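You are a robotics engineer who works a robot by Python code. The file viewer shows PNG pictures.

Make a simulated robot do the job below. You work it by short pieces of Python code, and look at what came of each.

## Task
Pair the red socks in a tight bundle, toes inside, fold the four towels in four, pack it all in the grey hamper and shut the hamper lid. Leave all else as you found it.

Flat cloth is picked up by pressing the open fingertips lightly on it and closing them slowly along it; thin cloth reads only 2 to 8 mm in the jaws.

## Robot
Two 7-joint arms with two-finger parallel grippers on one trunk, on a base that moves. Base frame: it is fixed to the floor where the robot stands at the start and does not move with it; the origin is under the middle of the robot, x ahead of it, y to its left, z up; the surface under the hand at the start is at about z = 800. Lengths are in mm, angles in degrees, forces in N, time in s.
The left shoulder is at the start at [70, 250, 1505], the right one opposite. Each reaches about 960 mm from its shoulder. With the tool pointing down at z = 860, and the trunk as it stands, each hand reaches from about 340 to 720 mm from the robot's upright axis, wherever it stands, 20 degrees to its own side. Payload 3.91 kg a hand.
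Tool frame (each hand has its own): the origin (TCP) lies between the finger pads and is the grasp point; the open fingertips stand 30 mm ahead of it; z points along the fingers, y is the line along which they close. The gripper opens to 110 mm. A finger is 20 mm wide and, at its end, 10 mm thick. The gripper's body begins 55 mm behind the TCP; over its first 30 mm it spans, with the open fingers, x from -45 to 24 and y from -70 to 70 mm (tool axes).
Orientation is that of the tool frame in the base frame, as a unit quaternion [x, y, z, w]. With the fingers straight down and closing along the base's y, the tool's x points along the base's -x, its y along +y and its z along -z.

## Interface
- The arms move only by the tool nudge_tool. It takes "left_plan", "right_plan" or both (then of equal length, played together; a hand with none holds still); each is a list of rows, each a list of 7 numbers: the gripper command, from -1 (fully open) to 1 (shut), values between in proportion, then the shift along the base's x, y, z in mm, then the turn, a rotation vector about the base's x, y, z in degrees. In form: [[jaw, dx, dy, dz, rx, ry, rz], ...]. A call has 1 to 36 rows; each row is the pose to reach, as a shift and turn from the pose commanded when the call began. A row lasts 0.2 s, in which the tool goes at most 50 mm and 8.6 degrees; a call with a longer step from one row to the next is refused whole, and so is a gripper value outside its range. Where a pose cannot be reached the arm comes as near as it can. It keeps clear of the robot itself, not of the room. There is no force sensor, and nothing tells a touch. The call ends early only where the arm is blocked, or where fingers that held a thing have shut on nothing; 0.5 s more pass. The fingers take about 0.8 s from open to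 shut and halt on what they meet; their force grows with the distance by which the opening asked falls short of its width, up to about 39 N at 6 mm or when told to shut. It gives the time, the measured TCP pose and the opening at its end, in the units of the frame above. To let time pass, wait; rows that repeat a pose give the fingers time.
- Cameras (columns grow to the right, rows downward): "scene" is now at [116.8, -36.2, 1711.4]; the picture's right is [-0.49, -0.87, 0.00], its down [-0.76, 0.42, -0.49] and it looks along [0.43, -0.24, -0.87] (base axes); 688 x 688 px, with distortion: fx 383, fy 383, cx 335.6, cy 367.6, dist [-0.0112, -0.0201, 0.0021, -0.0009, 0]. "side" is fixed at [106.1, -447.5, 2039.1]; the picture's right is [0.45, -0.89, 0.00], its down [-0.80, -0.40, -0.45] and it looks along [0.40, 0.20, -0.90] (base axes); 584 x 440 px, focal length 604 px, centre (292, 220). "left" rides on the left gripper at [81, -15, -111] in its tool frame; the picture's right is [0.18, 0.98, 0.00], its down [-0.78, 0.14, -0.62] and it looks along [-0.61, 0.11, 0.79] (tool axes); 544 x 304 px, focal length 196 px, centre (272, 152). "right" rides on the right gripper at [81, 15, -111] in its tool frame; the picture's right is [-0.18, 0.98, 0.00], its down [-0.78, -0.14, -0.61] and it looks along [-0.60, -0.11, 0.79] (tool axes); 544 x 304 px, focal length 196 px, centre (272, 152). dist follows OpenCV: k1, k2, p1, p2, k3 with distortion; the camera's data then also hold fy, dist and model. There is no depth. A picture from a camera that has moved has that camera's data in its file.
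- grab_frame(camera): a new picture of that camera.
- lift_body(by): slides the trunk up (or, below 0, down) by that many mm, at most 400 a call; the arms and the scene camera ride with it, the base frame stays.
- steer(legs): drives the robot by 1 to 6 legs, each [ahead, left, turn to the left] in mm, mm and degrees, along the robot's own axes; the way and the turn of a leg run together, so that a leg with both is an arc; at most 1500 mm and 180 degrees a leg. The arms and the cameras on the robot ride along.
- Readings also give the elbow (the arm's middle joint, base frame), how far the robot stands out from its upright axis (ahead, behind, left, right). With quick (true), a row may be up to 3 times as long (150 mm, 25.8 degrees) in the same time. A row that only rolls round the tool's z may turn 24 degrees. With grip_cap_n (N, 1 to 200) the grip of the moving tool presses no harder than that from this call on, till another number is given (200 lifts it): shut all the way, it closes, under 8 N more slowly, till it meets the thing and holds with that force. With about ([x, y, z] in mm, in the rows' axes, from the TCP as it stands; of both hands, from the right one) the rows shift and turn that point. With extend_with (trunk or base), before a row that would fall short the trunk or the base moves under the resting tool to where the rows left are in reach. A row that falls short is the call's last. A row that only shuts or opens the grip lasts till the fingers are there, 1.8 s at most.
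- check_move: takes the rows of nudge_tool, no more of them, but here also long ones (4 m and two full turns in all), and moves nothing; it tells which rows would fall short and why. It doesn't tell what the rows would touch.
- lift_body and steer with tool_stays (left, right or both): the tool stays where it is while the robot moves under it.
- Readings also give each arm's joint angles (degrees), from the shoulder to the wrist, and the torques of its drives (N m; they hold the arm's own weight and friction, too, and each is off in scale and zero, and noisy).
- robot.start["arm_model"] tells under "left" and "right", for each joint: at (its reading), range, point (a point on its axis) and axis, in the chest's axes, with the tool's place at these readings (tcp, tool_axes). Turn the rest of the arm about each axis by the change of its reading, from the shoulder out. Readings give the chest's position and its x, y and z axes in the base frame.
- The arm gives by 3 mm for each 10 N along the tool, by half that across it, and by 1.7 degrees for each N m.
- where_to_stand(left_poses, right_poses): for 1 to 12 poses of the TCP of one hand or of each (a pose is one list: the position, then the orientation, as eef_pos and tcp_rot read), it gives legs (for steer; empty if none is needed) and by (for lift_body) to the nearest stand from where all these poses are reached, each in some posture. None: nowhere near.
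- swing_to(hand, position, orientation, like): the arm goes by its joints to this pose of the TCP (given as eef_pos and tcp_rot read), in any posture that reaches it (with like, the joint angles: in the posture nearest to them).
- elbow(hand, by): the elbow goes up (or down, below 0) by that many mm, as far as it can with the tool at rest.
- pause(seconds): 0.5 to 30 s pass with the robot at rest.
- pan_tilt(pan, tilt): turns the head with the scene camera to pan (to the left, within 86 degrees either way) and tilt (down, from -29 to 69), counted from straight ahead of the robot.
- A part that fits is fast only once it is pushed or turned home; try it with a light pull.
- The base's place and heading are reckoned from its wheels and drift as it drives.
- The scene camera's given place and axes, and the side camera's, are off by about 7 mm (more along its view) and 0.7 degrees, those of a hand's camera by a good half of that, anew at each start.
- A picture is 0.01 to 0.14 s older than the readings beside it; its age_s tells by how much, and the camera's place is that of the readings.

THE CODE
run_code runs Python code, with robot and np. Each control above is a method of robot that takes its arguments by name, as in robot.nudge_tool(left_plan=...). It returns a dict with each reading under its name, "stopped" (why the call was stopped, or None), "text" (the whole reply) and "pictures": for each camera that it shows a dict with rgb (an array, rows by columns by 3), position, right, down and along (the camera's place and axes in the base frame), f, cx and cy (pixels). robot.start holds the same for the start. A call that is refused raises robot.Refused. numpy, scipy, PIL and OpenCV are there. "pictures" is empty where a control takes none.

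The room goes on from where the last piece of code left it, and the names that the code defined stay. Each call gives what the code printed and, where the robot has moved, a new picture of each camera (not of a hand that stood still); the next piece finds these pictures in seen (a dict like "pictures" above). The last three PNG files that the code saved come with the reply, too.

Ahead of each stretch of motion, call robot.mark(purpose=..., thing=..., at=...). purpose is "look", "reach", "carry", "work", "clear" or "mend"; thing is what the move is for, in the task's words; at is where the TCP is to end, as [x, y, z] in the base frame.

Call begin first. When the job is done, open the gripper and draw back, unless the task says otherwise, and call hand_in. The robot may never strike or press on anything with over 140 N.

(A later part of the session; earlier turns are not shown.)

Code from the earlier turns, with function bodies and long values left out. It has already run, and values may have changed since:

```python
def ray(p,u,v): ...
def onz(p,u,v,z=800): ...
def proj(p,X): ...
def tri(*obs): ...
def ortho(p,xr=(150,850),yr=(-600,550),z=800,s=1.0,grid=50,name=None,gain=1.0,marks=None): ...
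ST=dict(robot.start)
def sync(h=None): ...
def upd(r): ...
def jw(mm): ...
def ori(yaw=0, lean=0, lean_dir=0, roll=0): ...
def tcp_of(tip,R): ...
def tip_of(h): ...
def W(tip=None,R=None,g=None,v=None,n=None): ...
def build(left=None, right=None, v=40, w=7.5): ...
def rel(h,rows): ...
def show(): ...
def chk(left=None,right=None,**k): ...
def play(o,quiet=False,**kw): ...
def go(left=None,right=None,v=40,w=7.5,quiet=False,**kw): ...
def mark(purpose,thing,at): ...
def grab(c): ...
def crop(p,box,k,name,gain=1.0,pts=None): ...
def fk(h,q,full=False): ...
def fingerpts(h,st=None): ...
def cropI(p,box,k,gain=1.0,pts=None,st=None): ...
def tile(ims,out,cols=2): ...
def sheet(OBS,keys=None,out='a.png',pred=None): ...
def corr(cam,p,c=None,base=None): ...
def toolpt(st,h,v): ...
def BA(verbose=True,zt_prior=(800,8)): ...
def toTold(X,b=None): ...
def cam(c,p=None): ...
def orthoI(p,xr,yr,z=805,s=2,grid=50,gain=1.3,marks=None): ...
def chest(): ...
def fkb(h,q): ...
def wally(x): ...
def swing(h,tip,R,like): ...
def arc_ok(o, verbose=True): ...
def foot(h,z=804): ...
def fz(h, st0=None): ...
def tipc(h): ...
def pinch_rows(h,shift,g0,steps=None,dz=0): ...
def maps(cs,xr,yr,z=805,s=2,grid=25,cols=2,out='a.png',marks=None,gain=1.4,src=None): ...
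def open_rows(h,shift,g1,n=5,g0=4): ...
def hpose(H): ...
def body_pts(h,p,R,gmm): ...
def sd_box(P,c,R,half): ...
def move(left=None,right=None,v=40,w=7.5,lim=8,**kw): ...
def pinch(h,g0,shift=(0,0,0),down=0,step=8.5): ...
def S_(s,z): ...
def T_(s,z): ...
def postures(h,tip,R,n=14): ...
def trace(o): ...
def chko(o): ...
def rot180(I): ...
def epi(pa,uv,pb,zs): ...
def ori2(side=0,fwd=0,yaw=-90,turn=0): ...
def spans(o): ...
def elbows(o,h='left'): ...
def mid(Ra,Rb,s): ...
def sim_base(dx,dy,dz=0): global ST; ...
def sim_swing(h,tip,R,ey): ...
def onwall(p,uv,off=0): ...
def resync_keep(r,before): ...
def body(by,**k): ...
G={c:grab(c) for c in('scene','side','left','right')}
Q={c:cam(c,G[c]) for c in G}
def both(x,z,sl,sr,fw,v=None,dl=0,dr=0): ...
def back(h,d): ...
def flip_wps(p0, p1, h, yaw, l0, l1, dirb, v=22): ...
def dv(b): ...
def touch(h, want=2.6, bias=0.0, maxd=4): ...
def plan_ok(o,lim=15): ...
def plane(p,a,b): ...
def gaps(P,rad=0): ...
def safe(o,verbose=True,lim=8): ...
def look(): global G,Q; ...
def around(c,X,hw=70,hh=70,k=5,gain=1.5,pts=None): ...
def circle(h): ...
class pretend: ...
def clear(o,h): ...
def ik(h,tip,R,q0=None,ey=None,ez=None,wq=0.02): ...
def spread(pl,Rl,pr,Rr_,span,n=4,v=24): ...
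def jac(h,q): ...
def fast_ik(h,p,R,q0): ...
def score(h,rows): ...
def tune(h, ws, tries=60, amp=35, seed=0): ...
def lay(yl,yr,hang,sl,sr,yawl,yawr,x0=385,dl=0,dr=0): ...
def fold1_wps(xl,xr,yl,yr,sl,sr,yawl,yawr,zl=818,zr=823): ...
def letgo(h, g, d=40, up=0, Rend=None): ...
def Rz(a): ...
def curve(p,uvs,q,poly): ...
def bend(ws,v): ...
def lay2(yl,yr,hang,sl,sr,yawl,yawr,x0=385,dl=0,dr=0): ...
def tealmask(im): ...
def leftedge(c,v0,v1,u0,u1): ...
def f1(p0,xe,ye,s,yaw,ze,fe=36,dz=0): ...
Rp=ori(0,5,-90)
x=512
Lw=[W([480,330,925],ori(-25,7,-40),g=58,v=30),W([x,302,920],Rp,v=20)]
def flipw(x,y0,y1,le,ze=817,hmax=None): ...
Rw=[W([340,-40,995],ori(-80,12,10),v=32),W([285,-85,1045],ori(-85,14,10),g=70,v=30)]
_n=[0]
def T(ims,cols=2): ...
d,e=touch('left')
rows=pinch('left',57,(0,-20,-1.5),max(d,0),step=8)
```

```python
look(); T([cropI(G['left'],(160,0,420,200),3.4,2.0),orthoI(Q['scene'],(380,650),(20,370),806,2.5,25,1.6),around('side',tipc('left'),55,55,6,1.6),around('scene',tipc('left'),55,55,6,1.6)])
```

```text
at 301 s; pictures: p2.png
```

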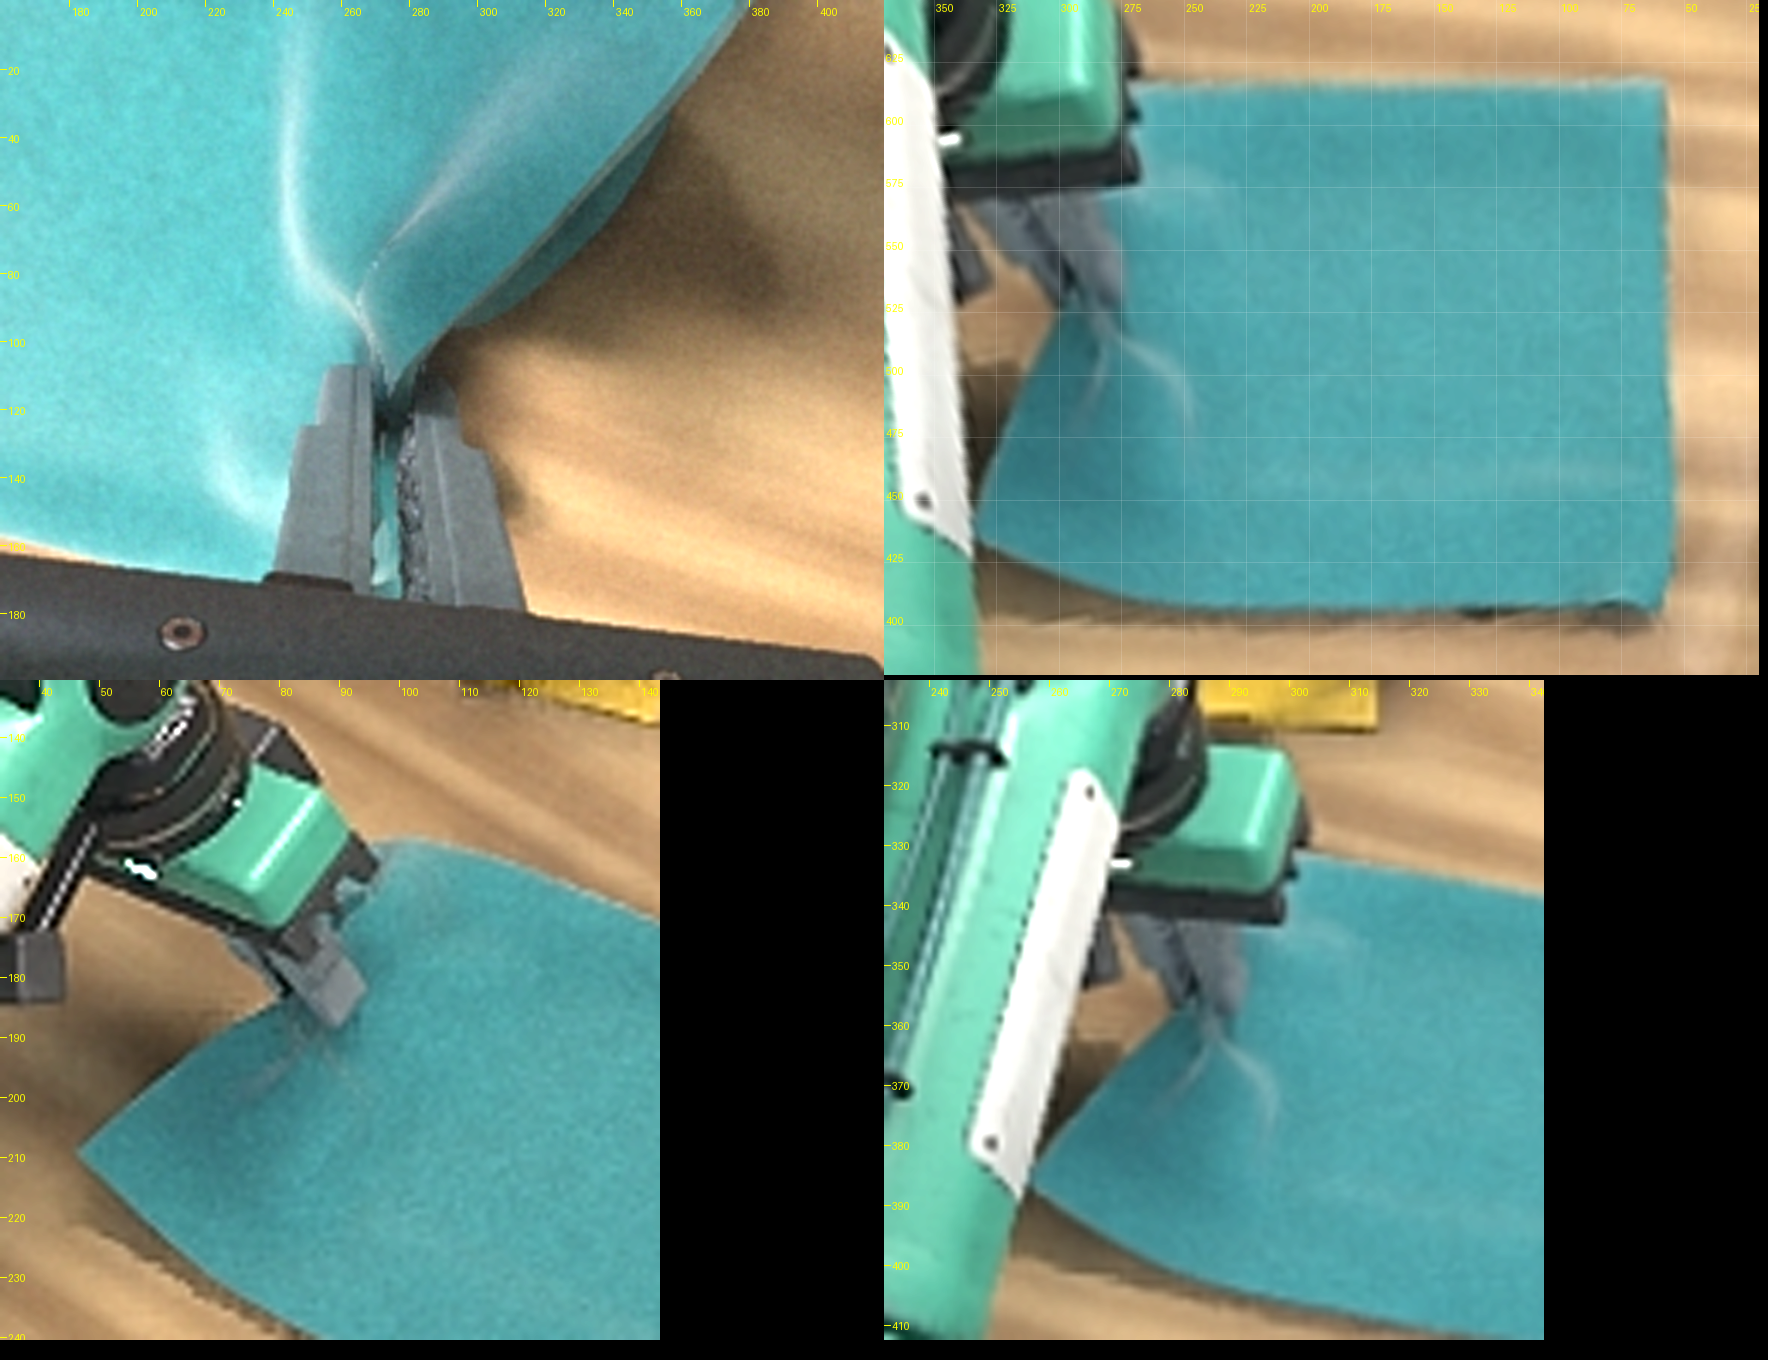

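```python
Lw=[W([x,255,868],ori(0,2,-90),v=20),W([x,218,892],ori(0,10,90),v=22),W([x,178,892],ori(0,20,90),v=20)]
mark('work','teal towel',tcp_of([x,114,817],ori(0,32,90))); move(left=Lw)
look(); T([cropI(G['left'],(100,0,420,220),2.8,2.0),cropI(G['right'],(200,0,544,220),2.6,1.6),around('side',tipc('left'),70,60,6,1.6),around('scene',tipc('left'),70,60,6,1.6)])
```

```text
left 7 rows; elbow end [ 168.4  234.7 1056.6] y range 235.0 286.0 ik err 0.0 q4 68.0 76.0 q6 -106.0 q7 0.0 17.0 {}
rows 7 t 303.6 wall 5
left tip [513.2 177.8 892.2] err [ 1.3 -0.   0.2] w 7.1 elb [174.0, 251.0, 1056.0] q [29.7, -11.1, -29.5, 69.1, -13.1, -107.5, 19.2]
right tip [286.2 -85.5 944.8] err [ 1.1 -0.3 -0.2] w 69.4 elb [-51.9, -275.1, 1003.0] q [-15.8, 11.9, -19.5, 137.1, 0.3, -105.1, 115.6]
at 304 s; pictures: scene, left, side, p3.png
```

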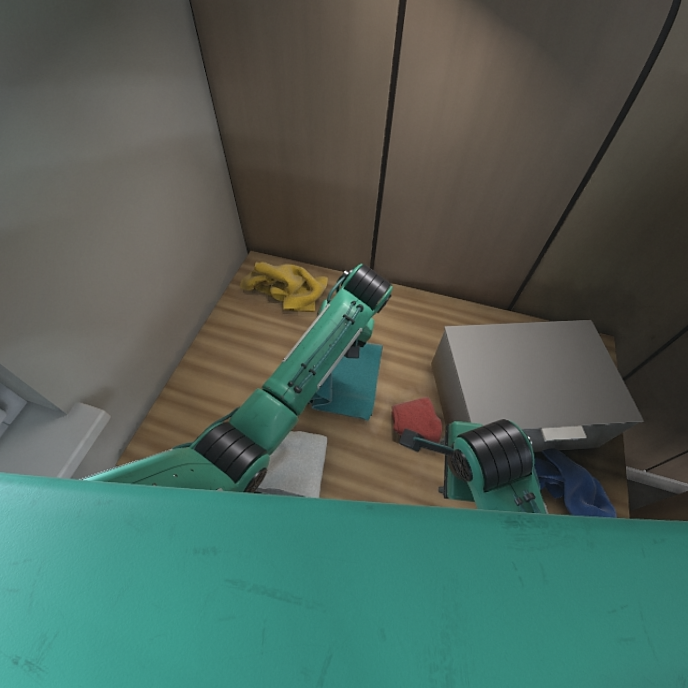

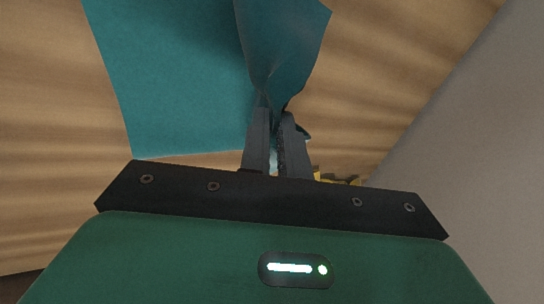

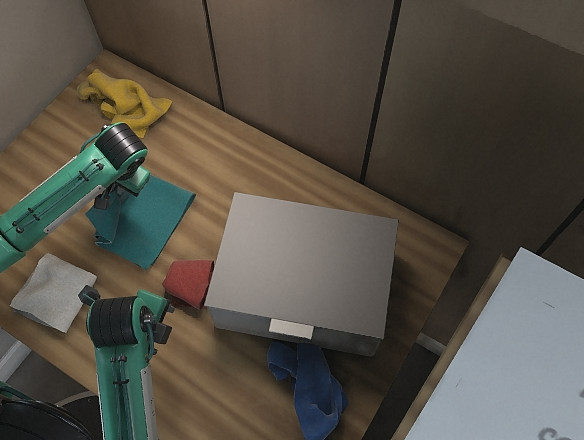

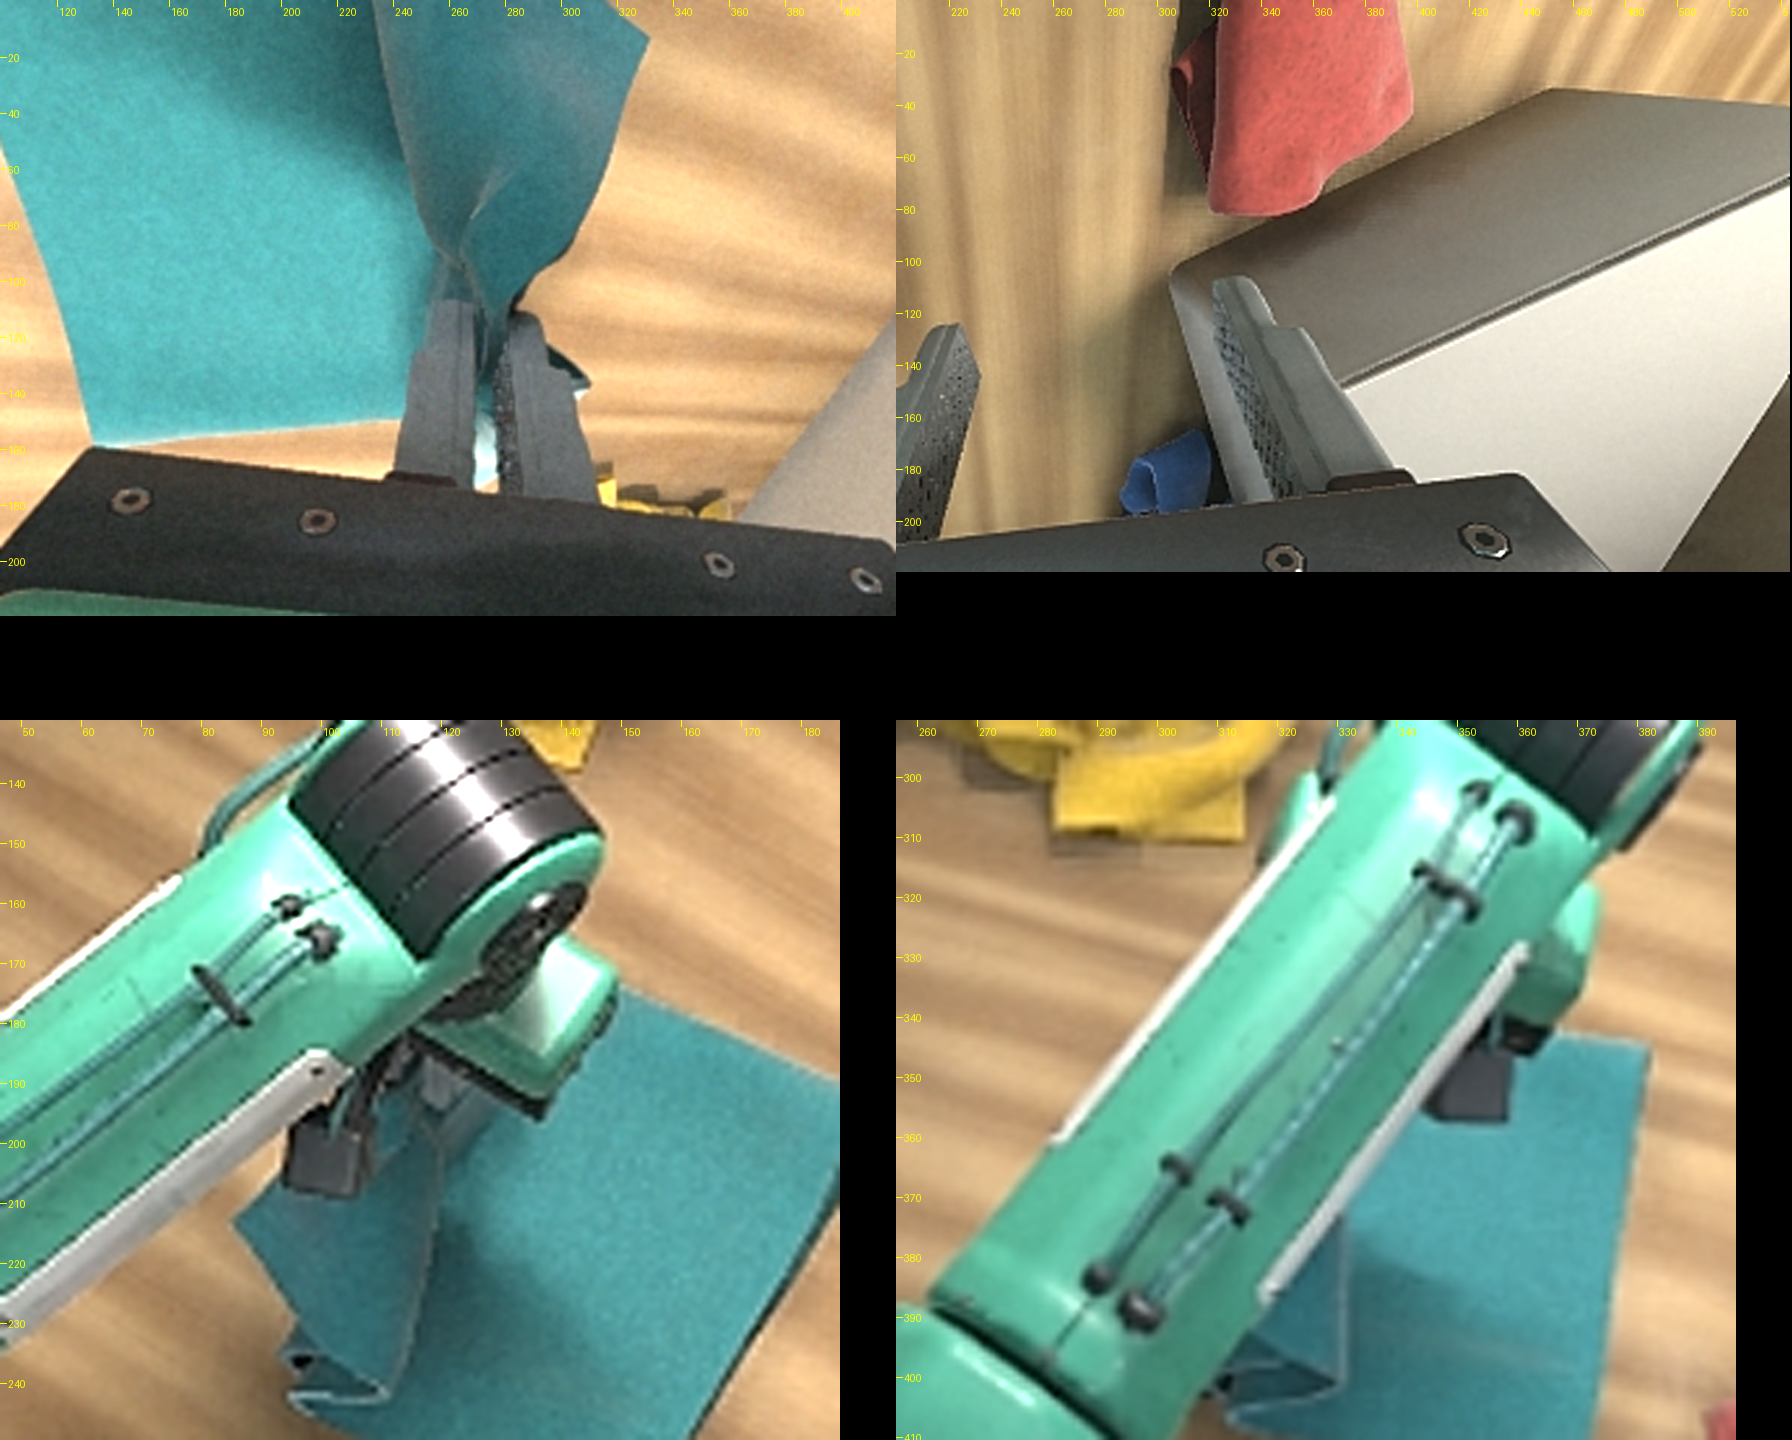

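```python
Lw=[W([x,140,868],ori(0,29,90),v=26),W([x,116,840],ori(0,34,90),v=24),W([x,108,819],ori(0,36,90),v=15)]
o=build(Lw)
if plan_ok(o,8):
    play(o)
    look(); T([cropI(G['left'],(100,0,420,220),2.8,2.0),cropI(G['right'],(280,0,544,200),2.8,1.6),around('side',tipc('left'),70,60,6,1.6),around('scene',tipc('left'),70,60,6,1.6)])
```

```text
left 5 rows; elbow end [ 248.8  197.4 1139.1] y range 197.0 235.0 ik err 0.0 q4 29.0 61.0 q6 -106.0 q7 24.0 46.0 {'hand-hamper': (34, 4), 'hand-table': (41, 4), 'arm-hamper': (29, 4)}
check: every row is in reach
rows 5 t 307.2 wall 4
left tip [512.3 107.9 819.9] err [ 0.3 -0.2  0.8] w 7.1 elb [266.1, 213.0, 1152.0] q [51.3, -17.3, -86.2, 31.6, 32.1, -94.7, 50.3]
right tip [286.  -85.6 944.9] err [ 0.9 -0.4 -0.1] w 69.4 elb [-52.1, -274.0, 1002.9] q [-15.8, 11.9, -19.5, 137.1, 0.3, -105.1, 115.6]
at 307 s; pictures: scene, left, side, p4.png
```

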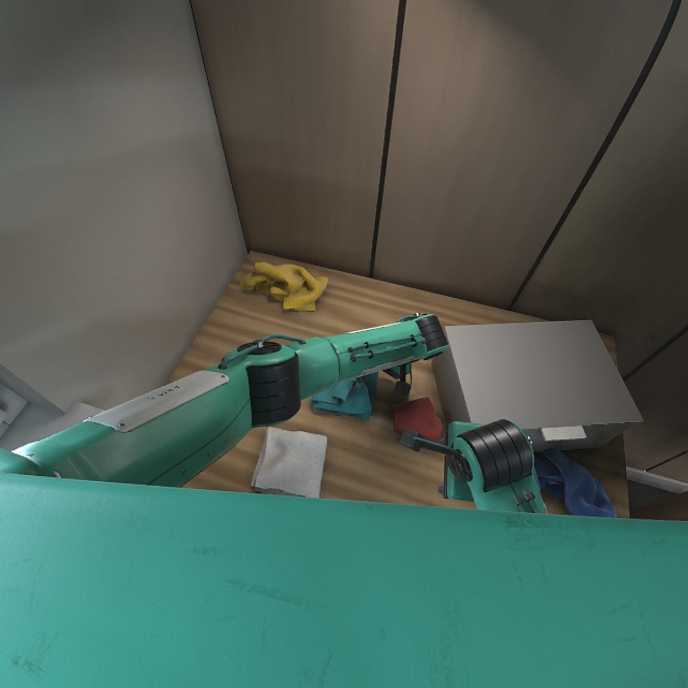

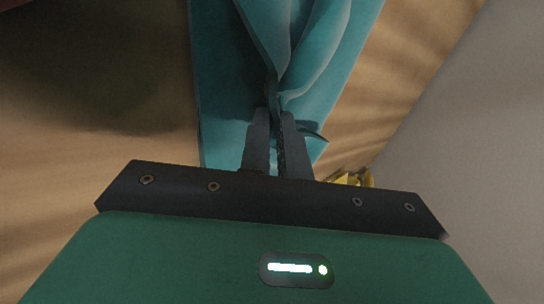

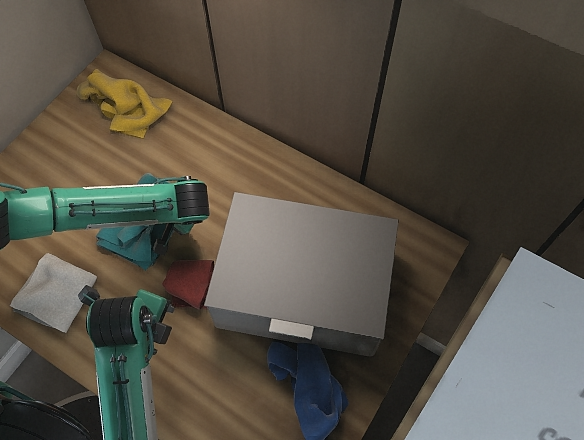

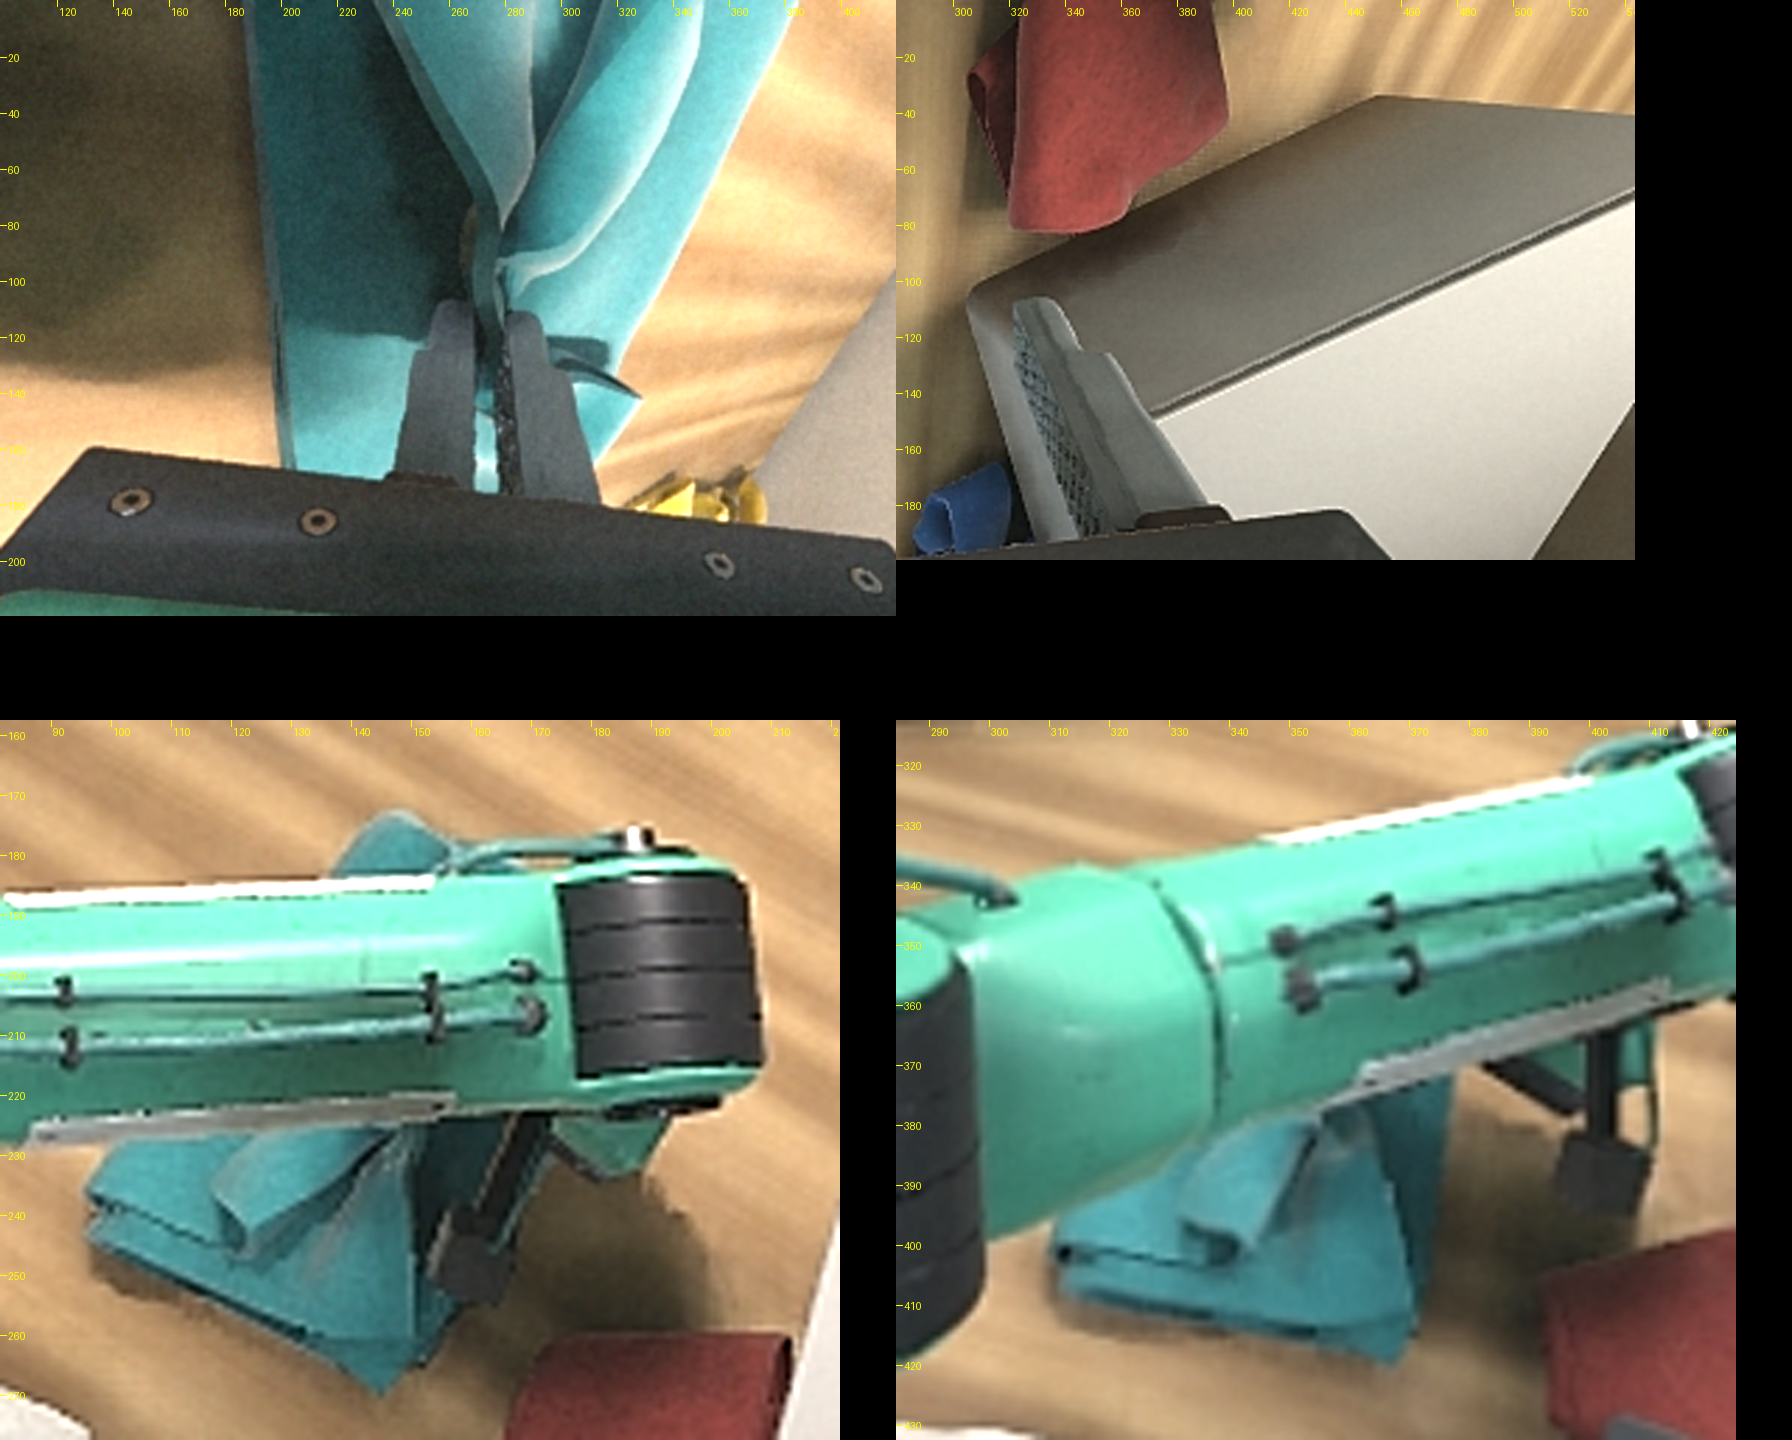

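```python
Lw=letgo('left',36,32)(tipc('left'),7)+[W([x,120,915],ori(0,14,90),g=45,v=25),W([x-10,200,960],ori(0,8,0),v=30)]
o=build(Lw)
if plan_ok(o,8):
    mark('clear','teal towel',tcp_of(Lw[-1]['tip'],Lw[-1]['R'])); play(o)
    look(); T([cropI(G['left'],(40,0,360,220),2.8,1.8),orthoI(Q['side'],(380,650),(10,260),812,2.6,25,1.6),around('side',[512,125,810],70,60,6,1.6),around('scene',[512,125,810],70,60,6,1.6)])
```

```text
left 10 rows; elbow end [ 230.2  480.1 1152.9] y range 220.0 480.0 ik err 0.0 q4 32.0 91.0 q6 -100.0 q7 50.0 54.0 {'hand-hamper': (30, 3), 'hand-table': (43, 0), 'arm-hamper': (38, 0), 'arm-wall': (40, 9), 'upper-wall': (30, 9), 'elbow-wall': (15, 9)}
NOT SAFE
at 307 s; pictures: none, as the robot has not moved
```

```python
def tuck(h,extra=1):
    e,lo=circle(h); r=upd(robot.elbow(hand=h,by=float(lo[2]-e[2]+extra))); print(r['stopped'],ST[h+'_elbow'],ST[h+'_joint angles'])
Lw=letgo('left',36,32)(tipc('left'),7)+[W([x,125,915],ori(0,12,90),g=45,v=25)]
o=build(Lw)
if plan_ok(o,8):
    mark('clear','teal towel',tcp_of(Lw[-1]['tip'],Lw[-1]['R'])); play(o); tuck('left')
    look(); T([cropI(G['left'],(100,0,420,220),2.8,1.8),orthoI(Q['left'],(380,650),(10,260),812,2.6,25,1.8),around('side',[512,125,810],70,60,6,1.6),around('scene',[512,125,810],70,60,6,1.6)])
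```

```text
left 7 rows; elbow end [ 276.3  364.  1155.3] y range 220.0 364.0 ik err 0.0 q4 32.0 70.0 q6 -100.0 q7 50.0 53.0 {'hand-hamper': (30, 3), 'hand-table': (43, 0), 'arm-hamper': (38, 0)}
check: every row is in reach
rows 7 t 309.5 wall 3
left tip [512.5 124.6 915.8] err [ 0.5 -0.5  0.8] w 45.3 elb [273.9, 364.8, 1150.0] q [52.9, 4.4, -72.5, 70.9, 43.4, -98.8, 52.5]
right tip [286.4 -85.7 944.8] err [ 1.3 -0.5 -0.2] w 69.4 elb [-53.0, -275.0, 1004.0] q [-15.9, 11.9, -19.5, 137.1, 0.3, -105.0, 115.6]
left elbow [ 272.9  364.8 1150.3] lowest [ 172.3  218.3 1062.9]
None [194.1, 262.9, 1068.1] [33.4, -9.5, -36.5, 70.8, 2.1, -108.8, 27.9]
at 311 s; pictures: scene, left, side, p5.png
```

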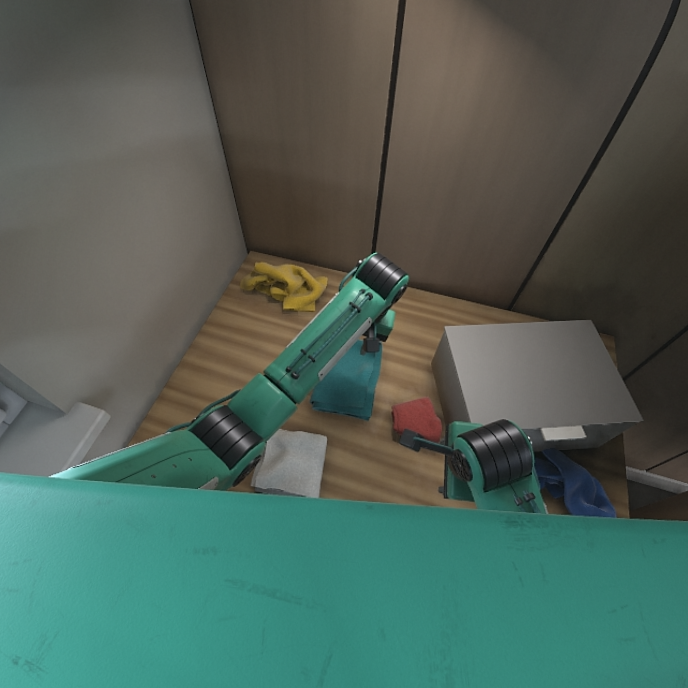

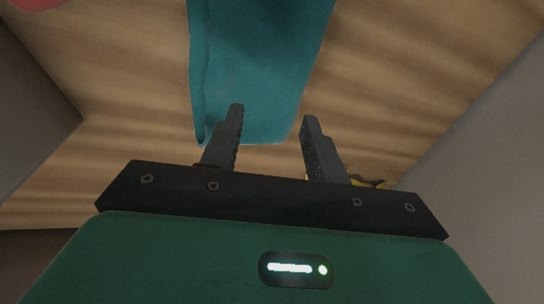

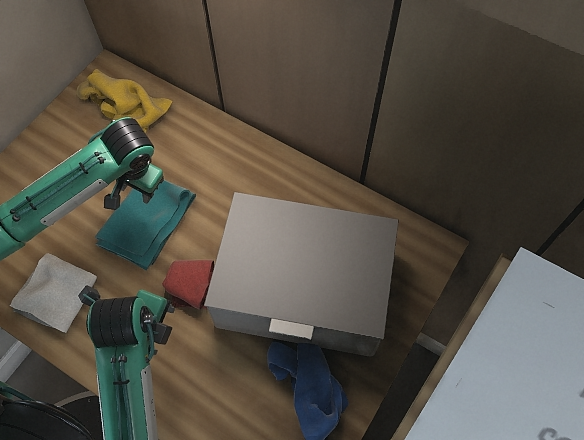

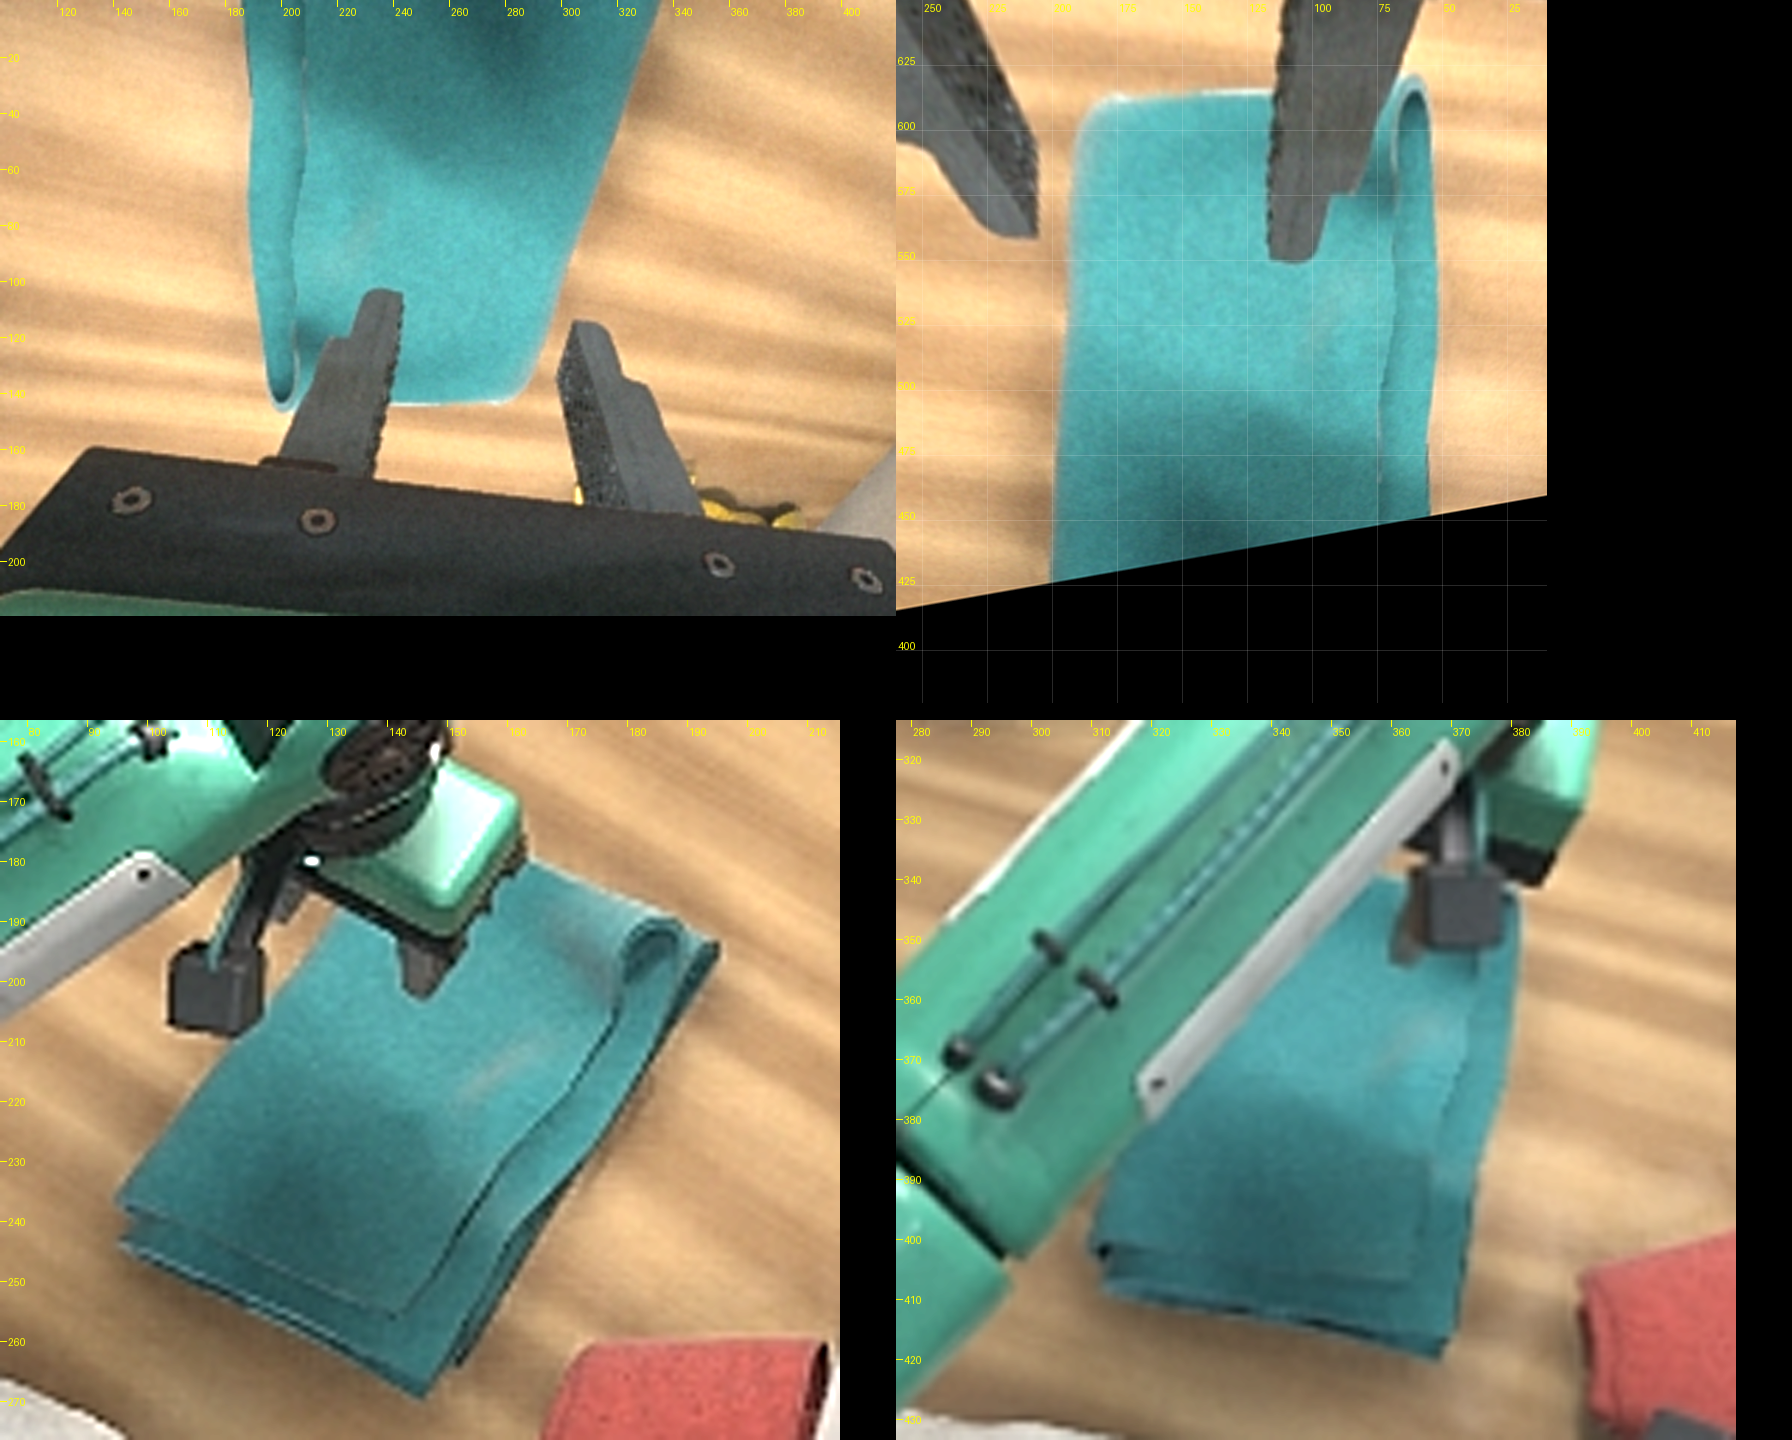

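```python
T([orthoI(Q['side'],(380,650),(10,260),812,2.6,25,1.6),orthoI(Q['side'],(640,860),(210,520),812,2.8,25,1.3),around('side',[740,350,815],58,45,7,1.3),around('scene',[740,350,815],55,40,7,1.3)])
```

```text
at 311 s; pictures: p6.png
```

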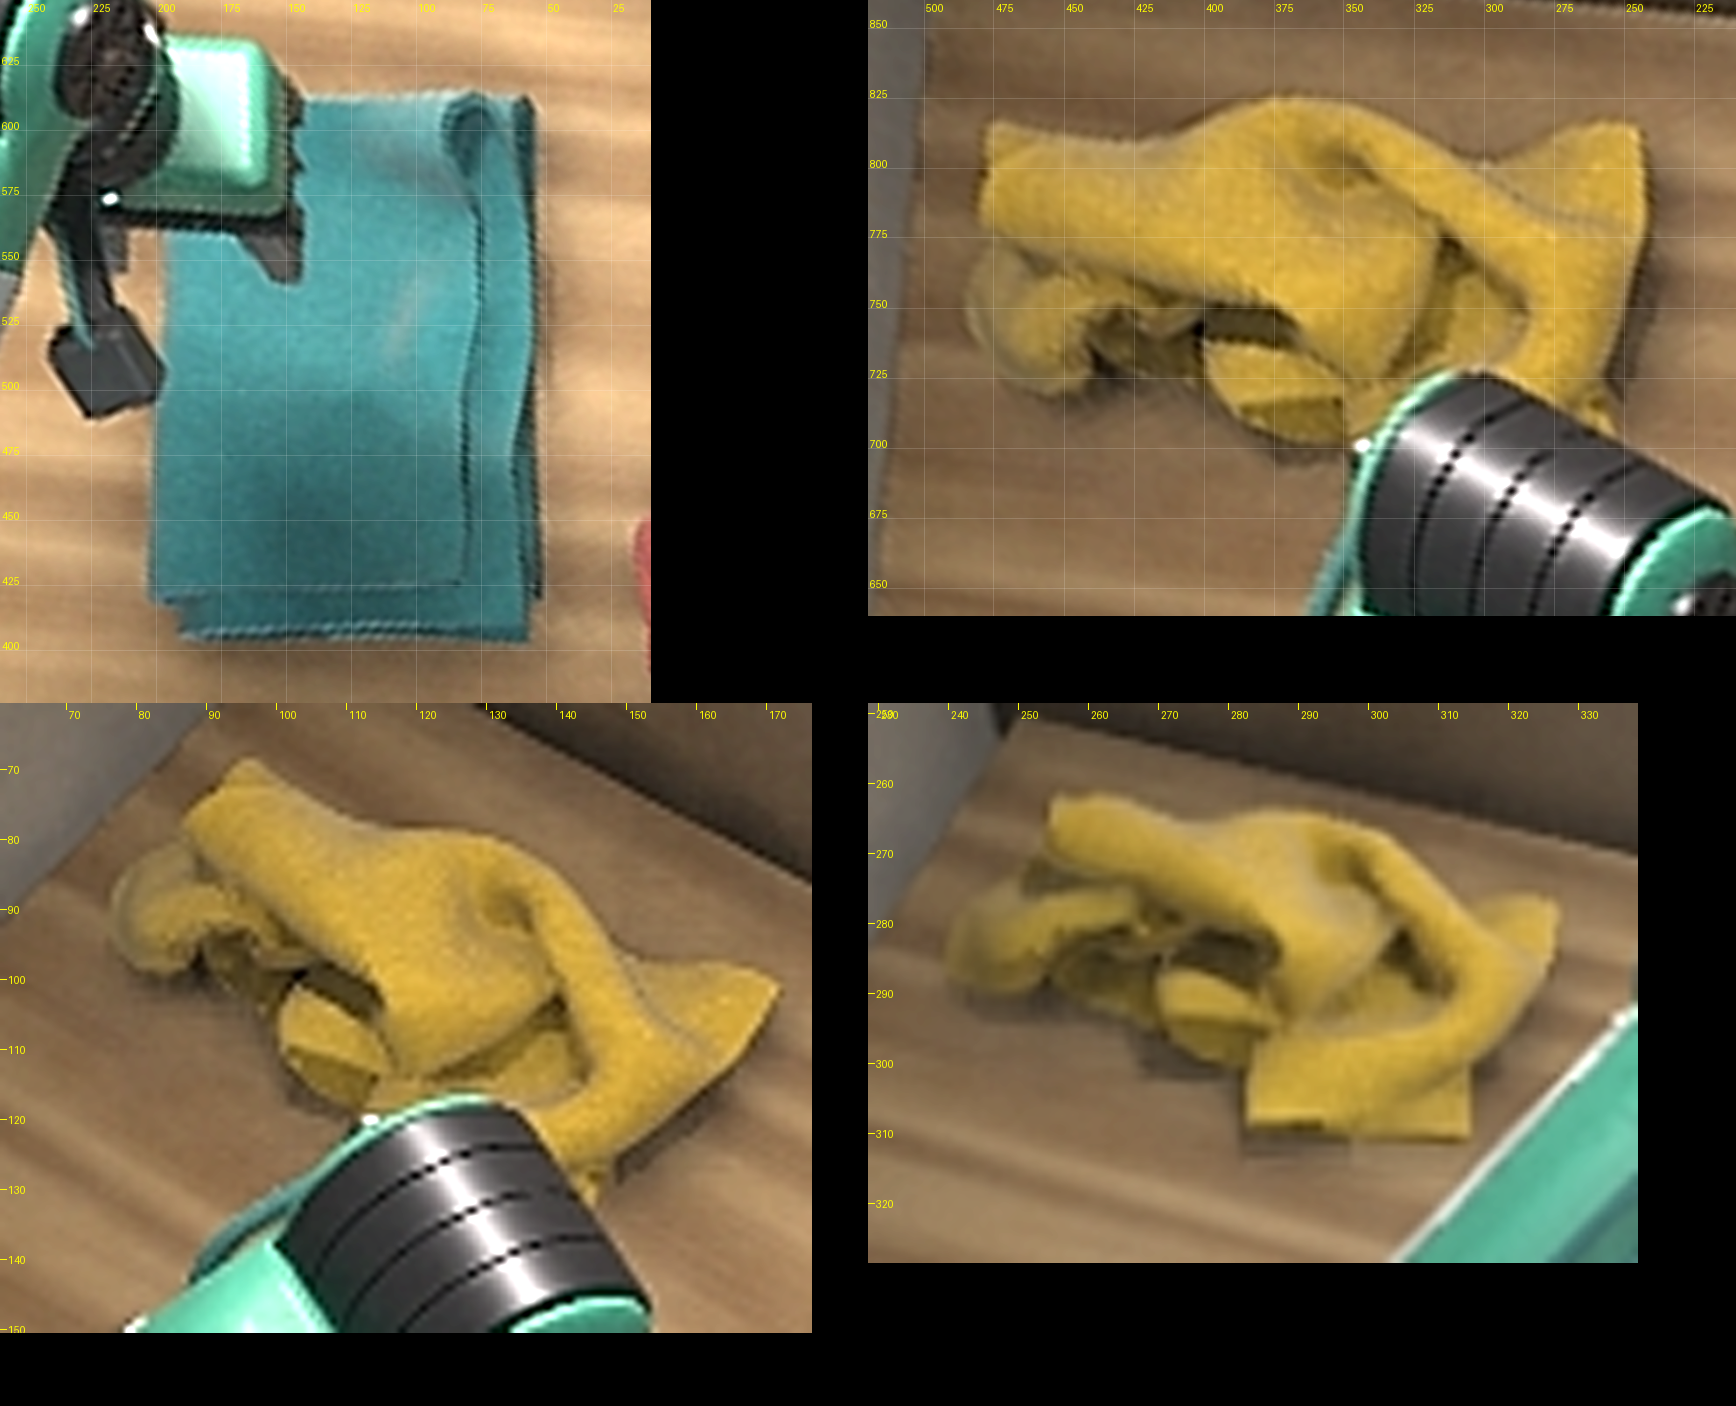

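```python
Rs=ori(-90,0,0)
Ry=ori(-31,22,-31)
Lw=[W([560,220,935],ori(-12,14,-10),v=32),W([620,270,935],Ry,g=40,v=28),W()]
Rw=[W([280,20,920],ori(-88,8,10),g=76,v=32),W([275,150,865],Rs,v=28),W([274,168,815.5],v=14)]
o=build(Lw,Rw); plan_ok(o,8)
o2=build(right=Rw+[W([272,0,815.5],v=26),W([268,-192,815.5],v=26)]); plan_ok(o2,8)
```

```text
left 13 rows; elbow end [ 193.5  394.9 1077.1] y range 293.0 395.0 ik err 0.0 q4 73.0 81.0 q6 -105.0 q7 -17.0 23.0 {}
right 13 rows; elbow end [  7.7 -87.  998.9] y range -239.0 -83.0 ik err 0.0 q4 93.0 134.0 q6 -107.0 q7 108.0 133.0 {}
check: every row is in reach
right 27 rows; elbow end [ -75.8 -329.9 1026.2] y range -330.0 -83.0 ik err 0.0 q4 93.0 134.0 q6 -107.0 q7 108.0 133.0 {'hand-hamper': (10, 22), 'arm-hamper': (44, 24)}
hands gap -43
NOT SAFE
at 311 s; pictures: scene, side
```

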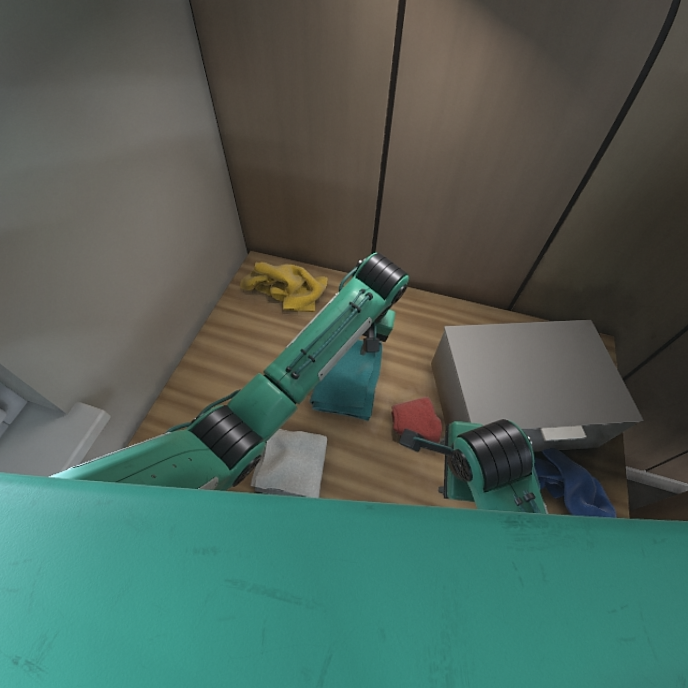

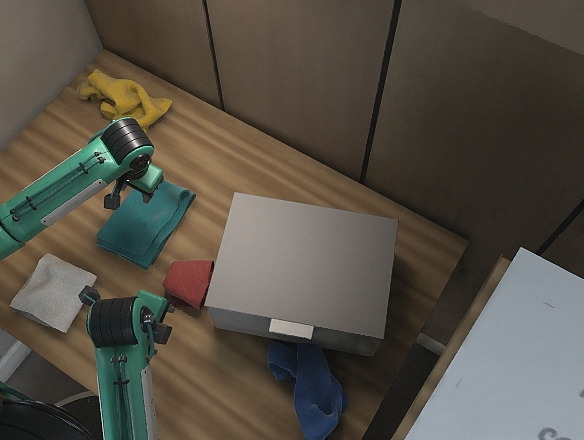

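```python
mark('reach','white towel',tcp_of(Rw[-1]['tip'],Rs)); play(o); print(touch('right',bias=.7))
look(); T([cropI(G['left'],(130,20,430,200),4,1.6),orthoI(Q['left'],(650,780),(220,380),806,5,10,1.6)])
```

```text
rows 13 t 314.8 wall 3
left tip [621.  270.3 934.6] err [ 1.   0.3 -0.4] w 39.4 elb [191.9, 395.1, 1075.0] q [35.8, 8.9, -26.0, 73.6, 28.5, -81.9, -16.1]
right tip [274.8 168.4 816.5] err [0.9 0.6 1. ] w 75.3 elb [34.1, -111.1, 993.0] q [0.6, -8.7, -41.8, 93.8, -6.3, -100.2, 139.0]
(2.3, np.float64(0.30000000000000004))
at 315 s; pictures: scene, right, left, side
```

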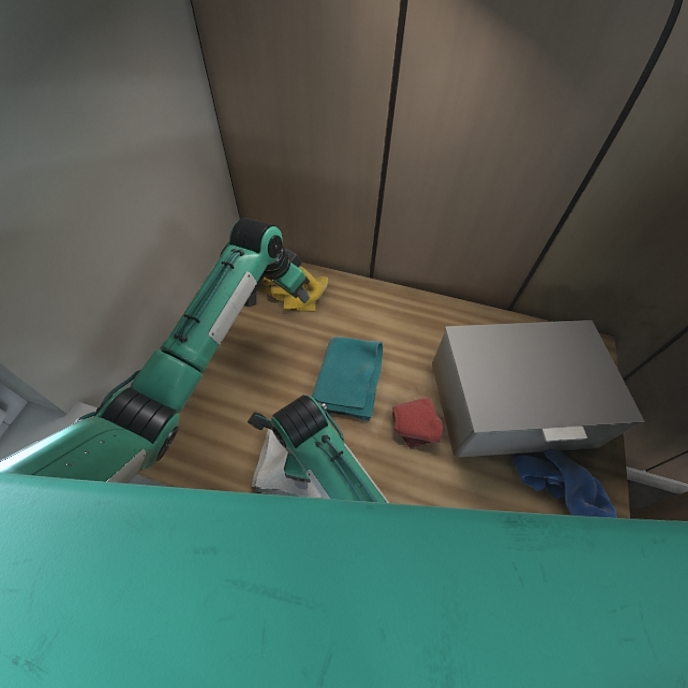

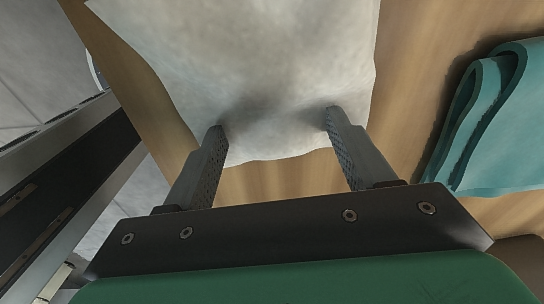

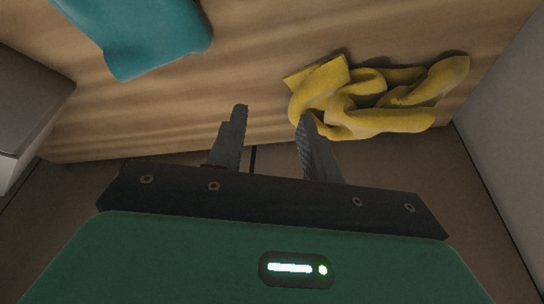

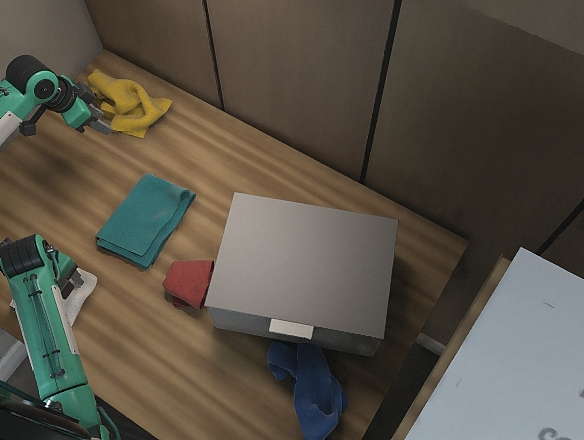

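```python
Rw=[W([274,168,812.8],n=1),W([266,0,812.8],v=26),W([250,-190,812.8],v=26)]
o=build(right=Rw)
if plan_ok(o,8):
    mark('carry','white towel',tcp_of(Rw[-1]['tip'],Rs)); play(o); print(touch('right',bias=.7))
```

```text
right 15 rows; elbow end [ -67.6 -380.1 1049.3] y range -380.0 -111.0 ik err 0.0 q4 93.0 120.0 q6 -100.0 q7 122.0 139.0 {'hand-hamper': (20, 10), 'elbow-easel': (30, 14)}
check: every row is in reach
rows 15 t 318.2 wall 6
left tip [620.  269.5 935.9] err [ 0.  -0.5  0.9] w 39.4 elb [191.9, 395.1, 1075.0] q [35.8, 8.9, -25.9, 73.7, 28.5, -82.0, -16.1]
right tip [ 251.3 -188.6  815.7] err [1.2 1.2 2.9] w 75.6 elb [-66.2, -386.2, 1050.0] q [-22.5, 28.1, -13.7, 121.0, 19.5, -90.4, 122.8]
(0.3999999999999093, np.float64(2.2000000000000908))
at 318 s; pictures: scene, right, side
```

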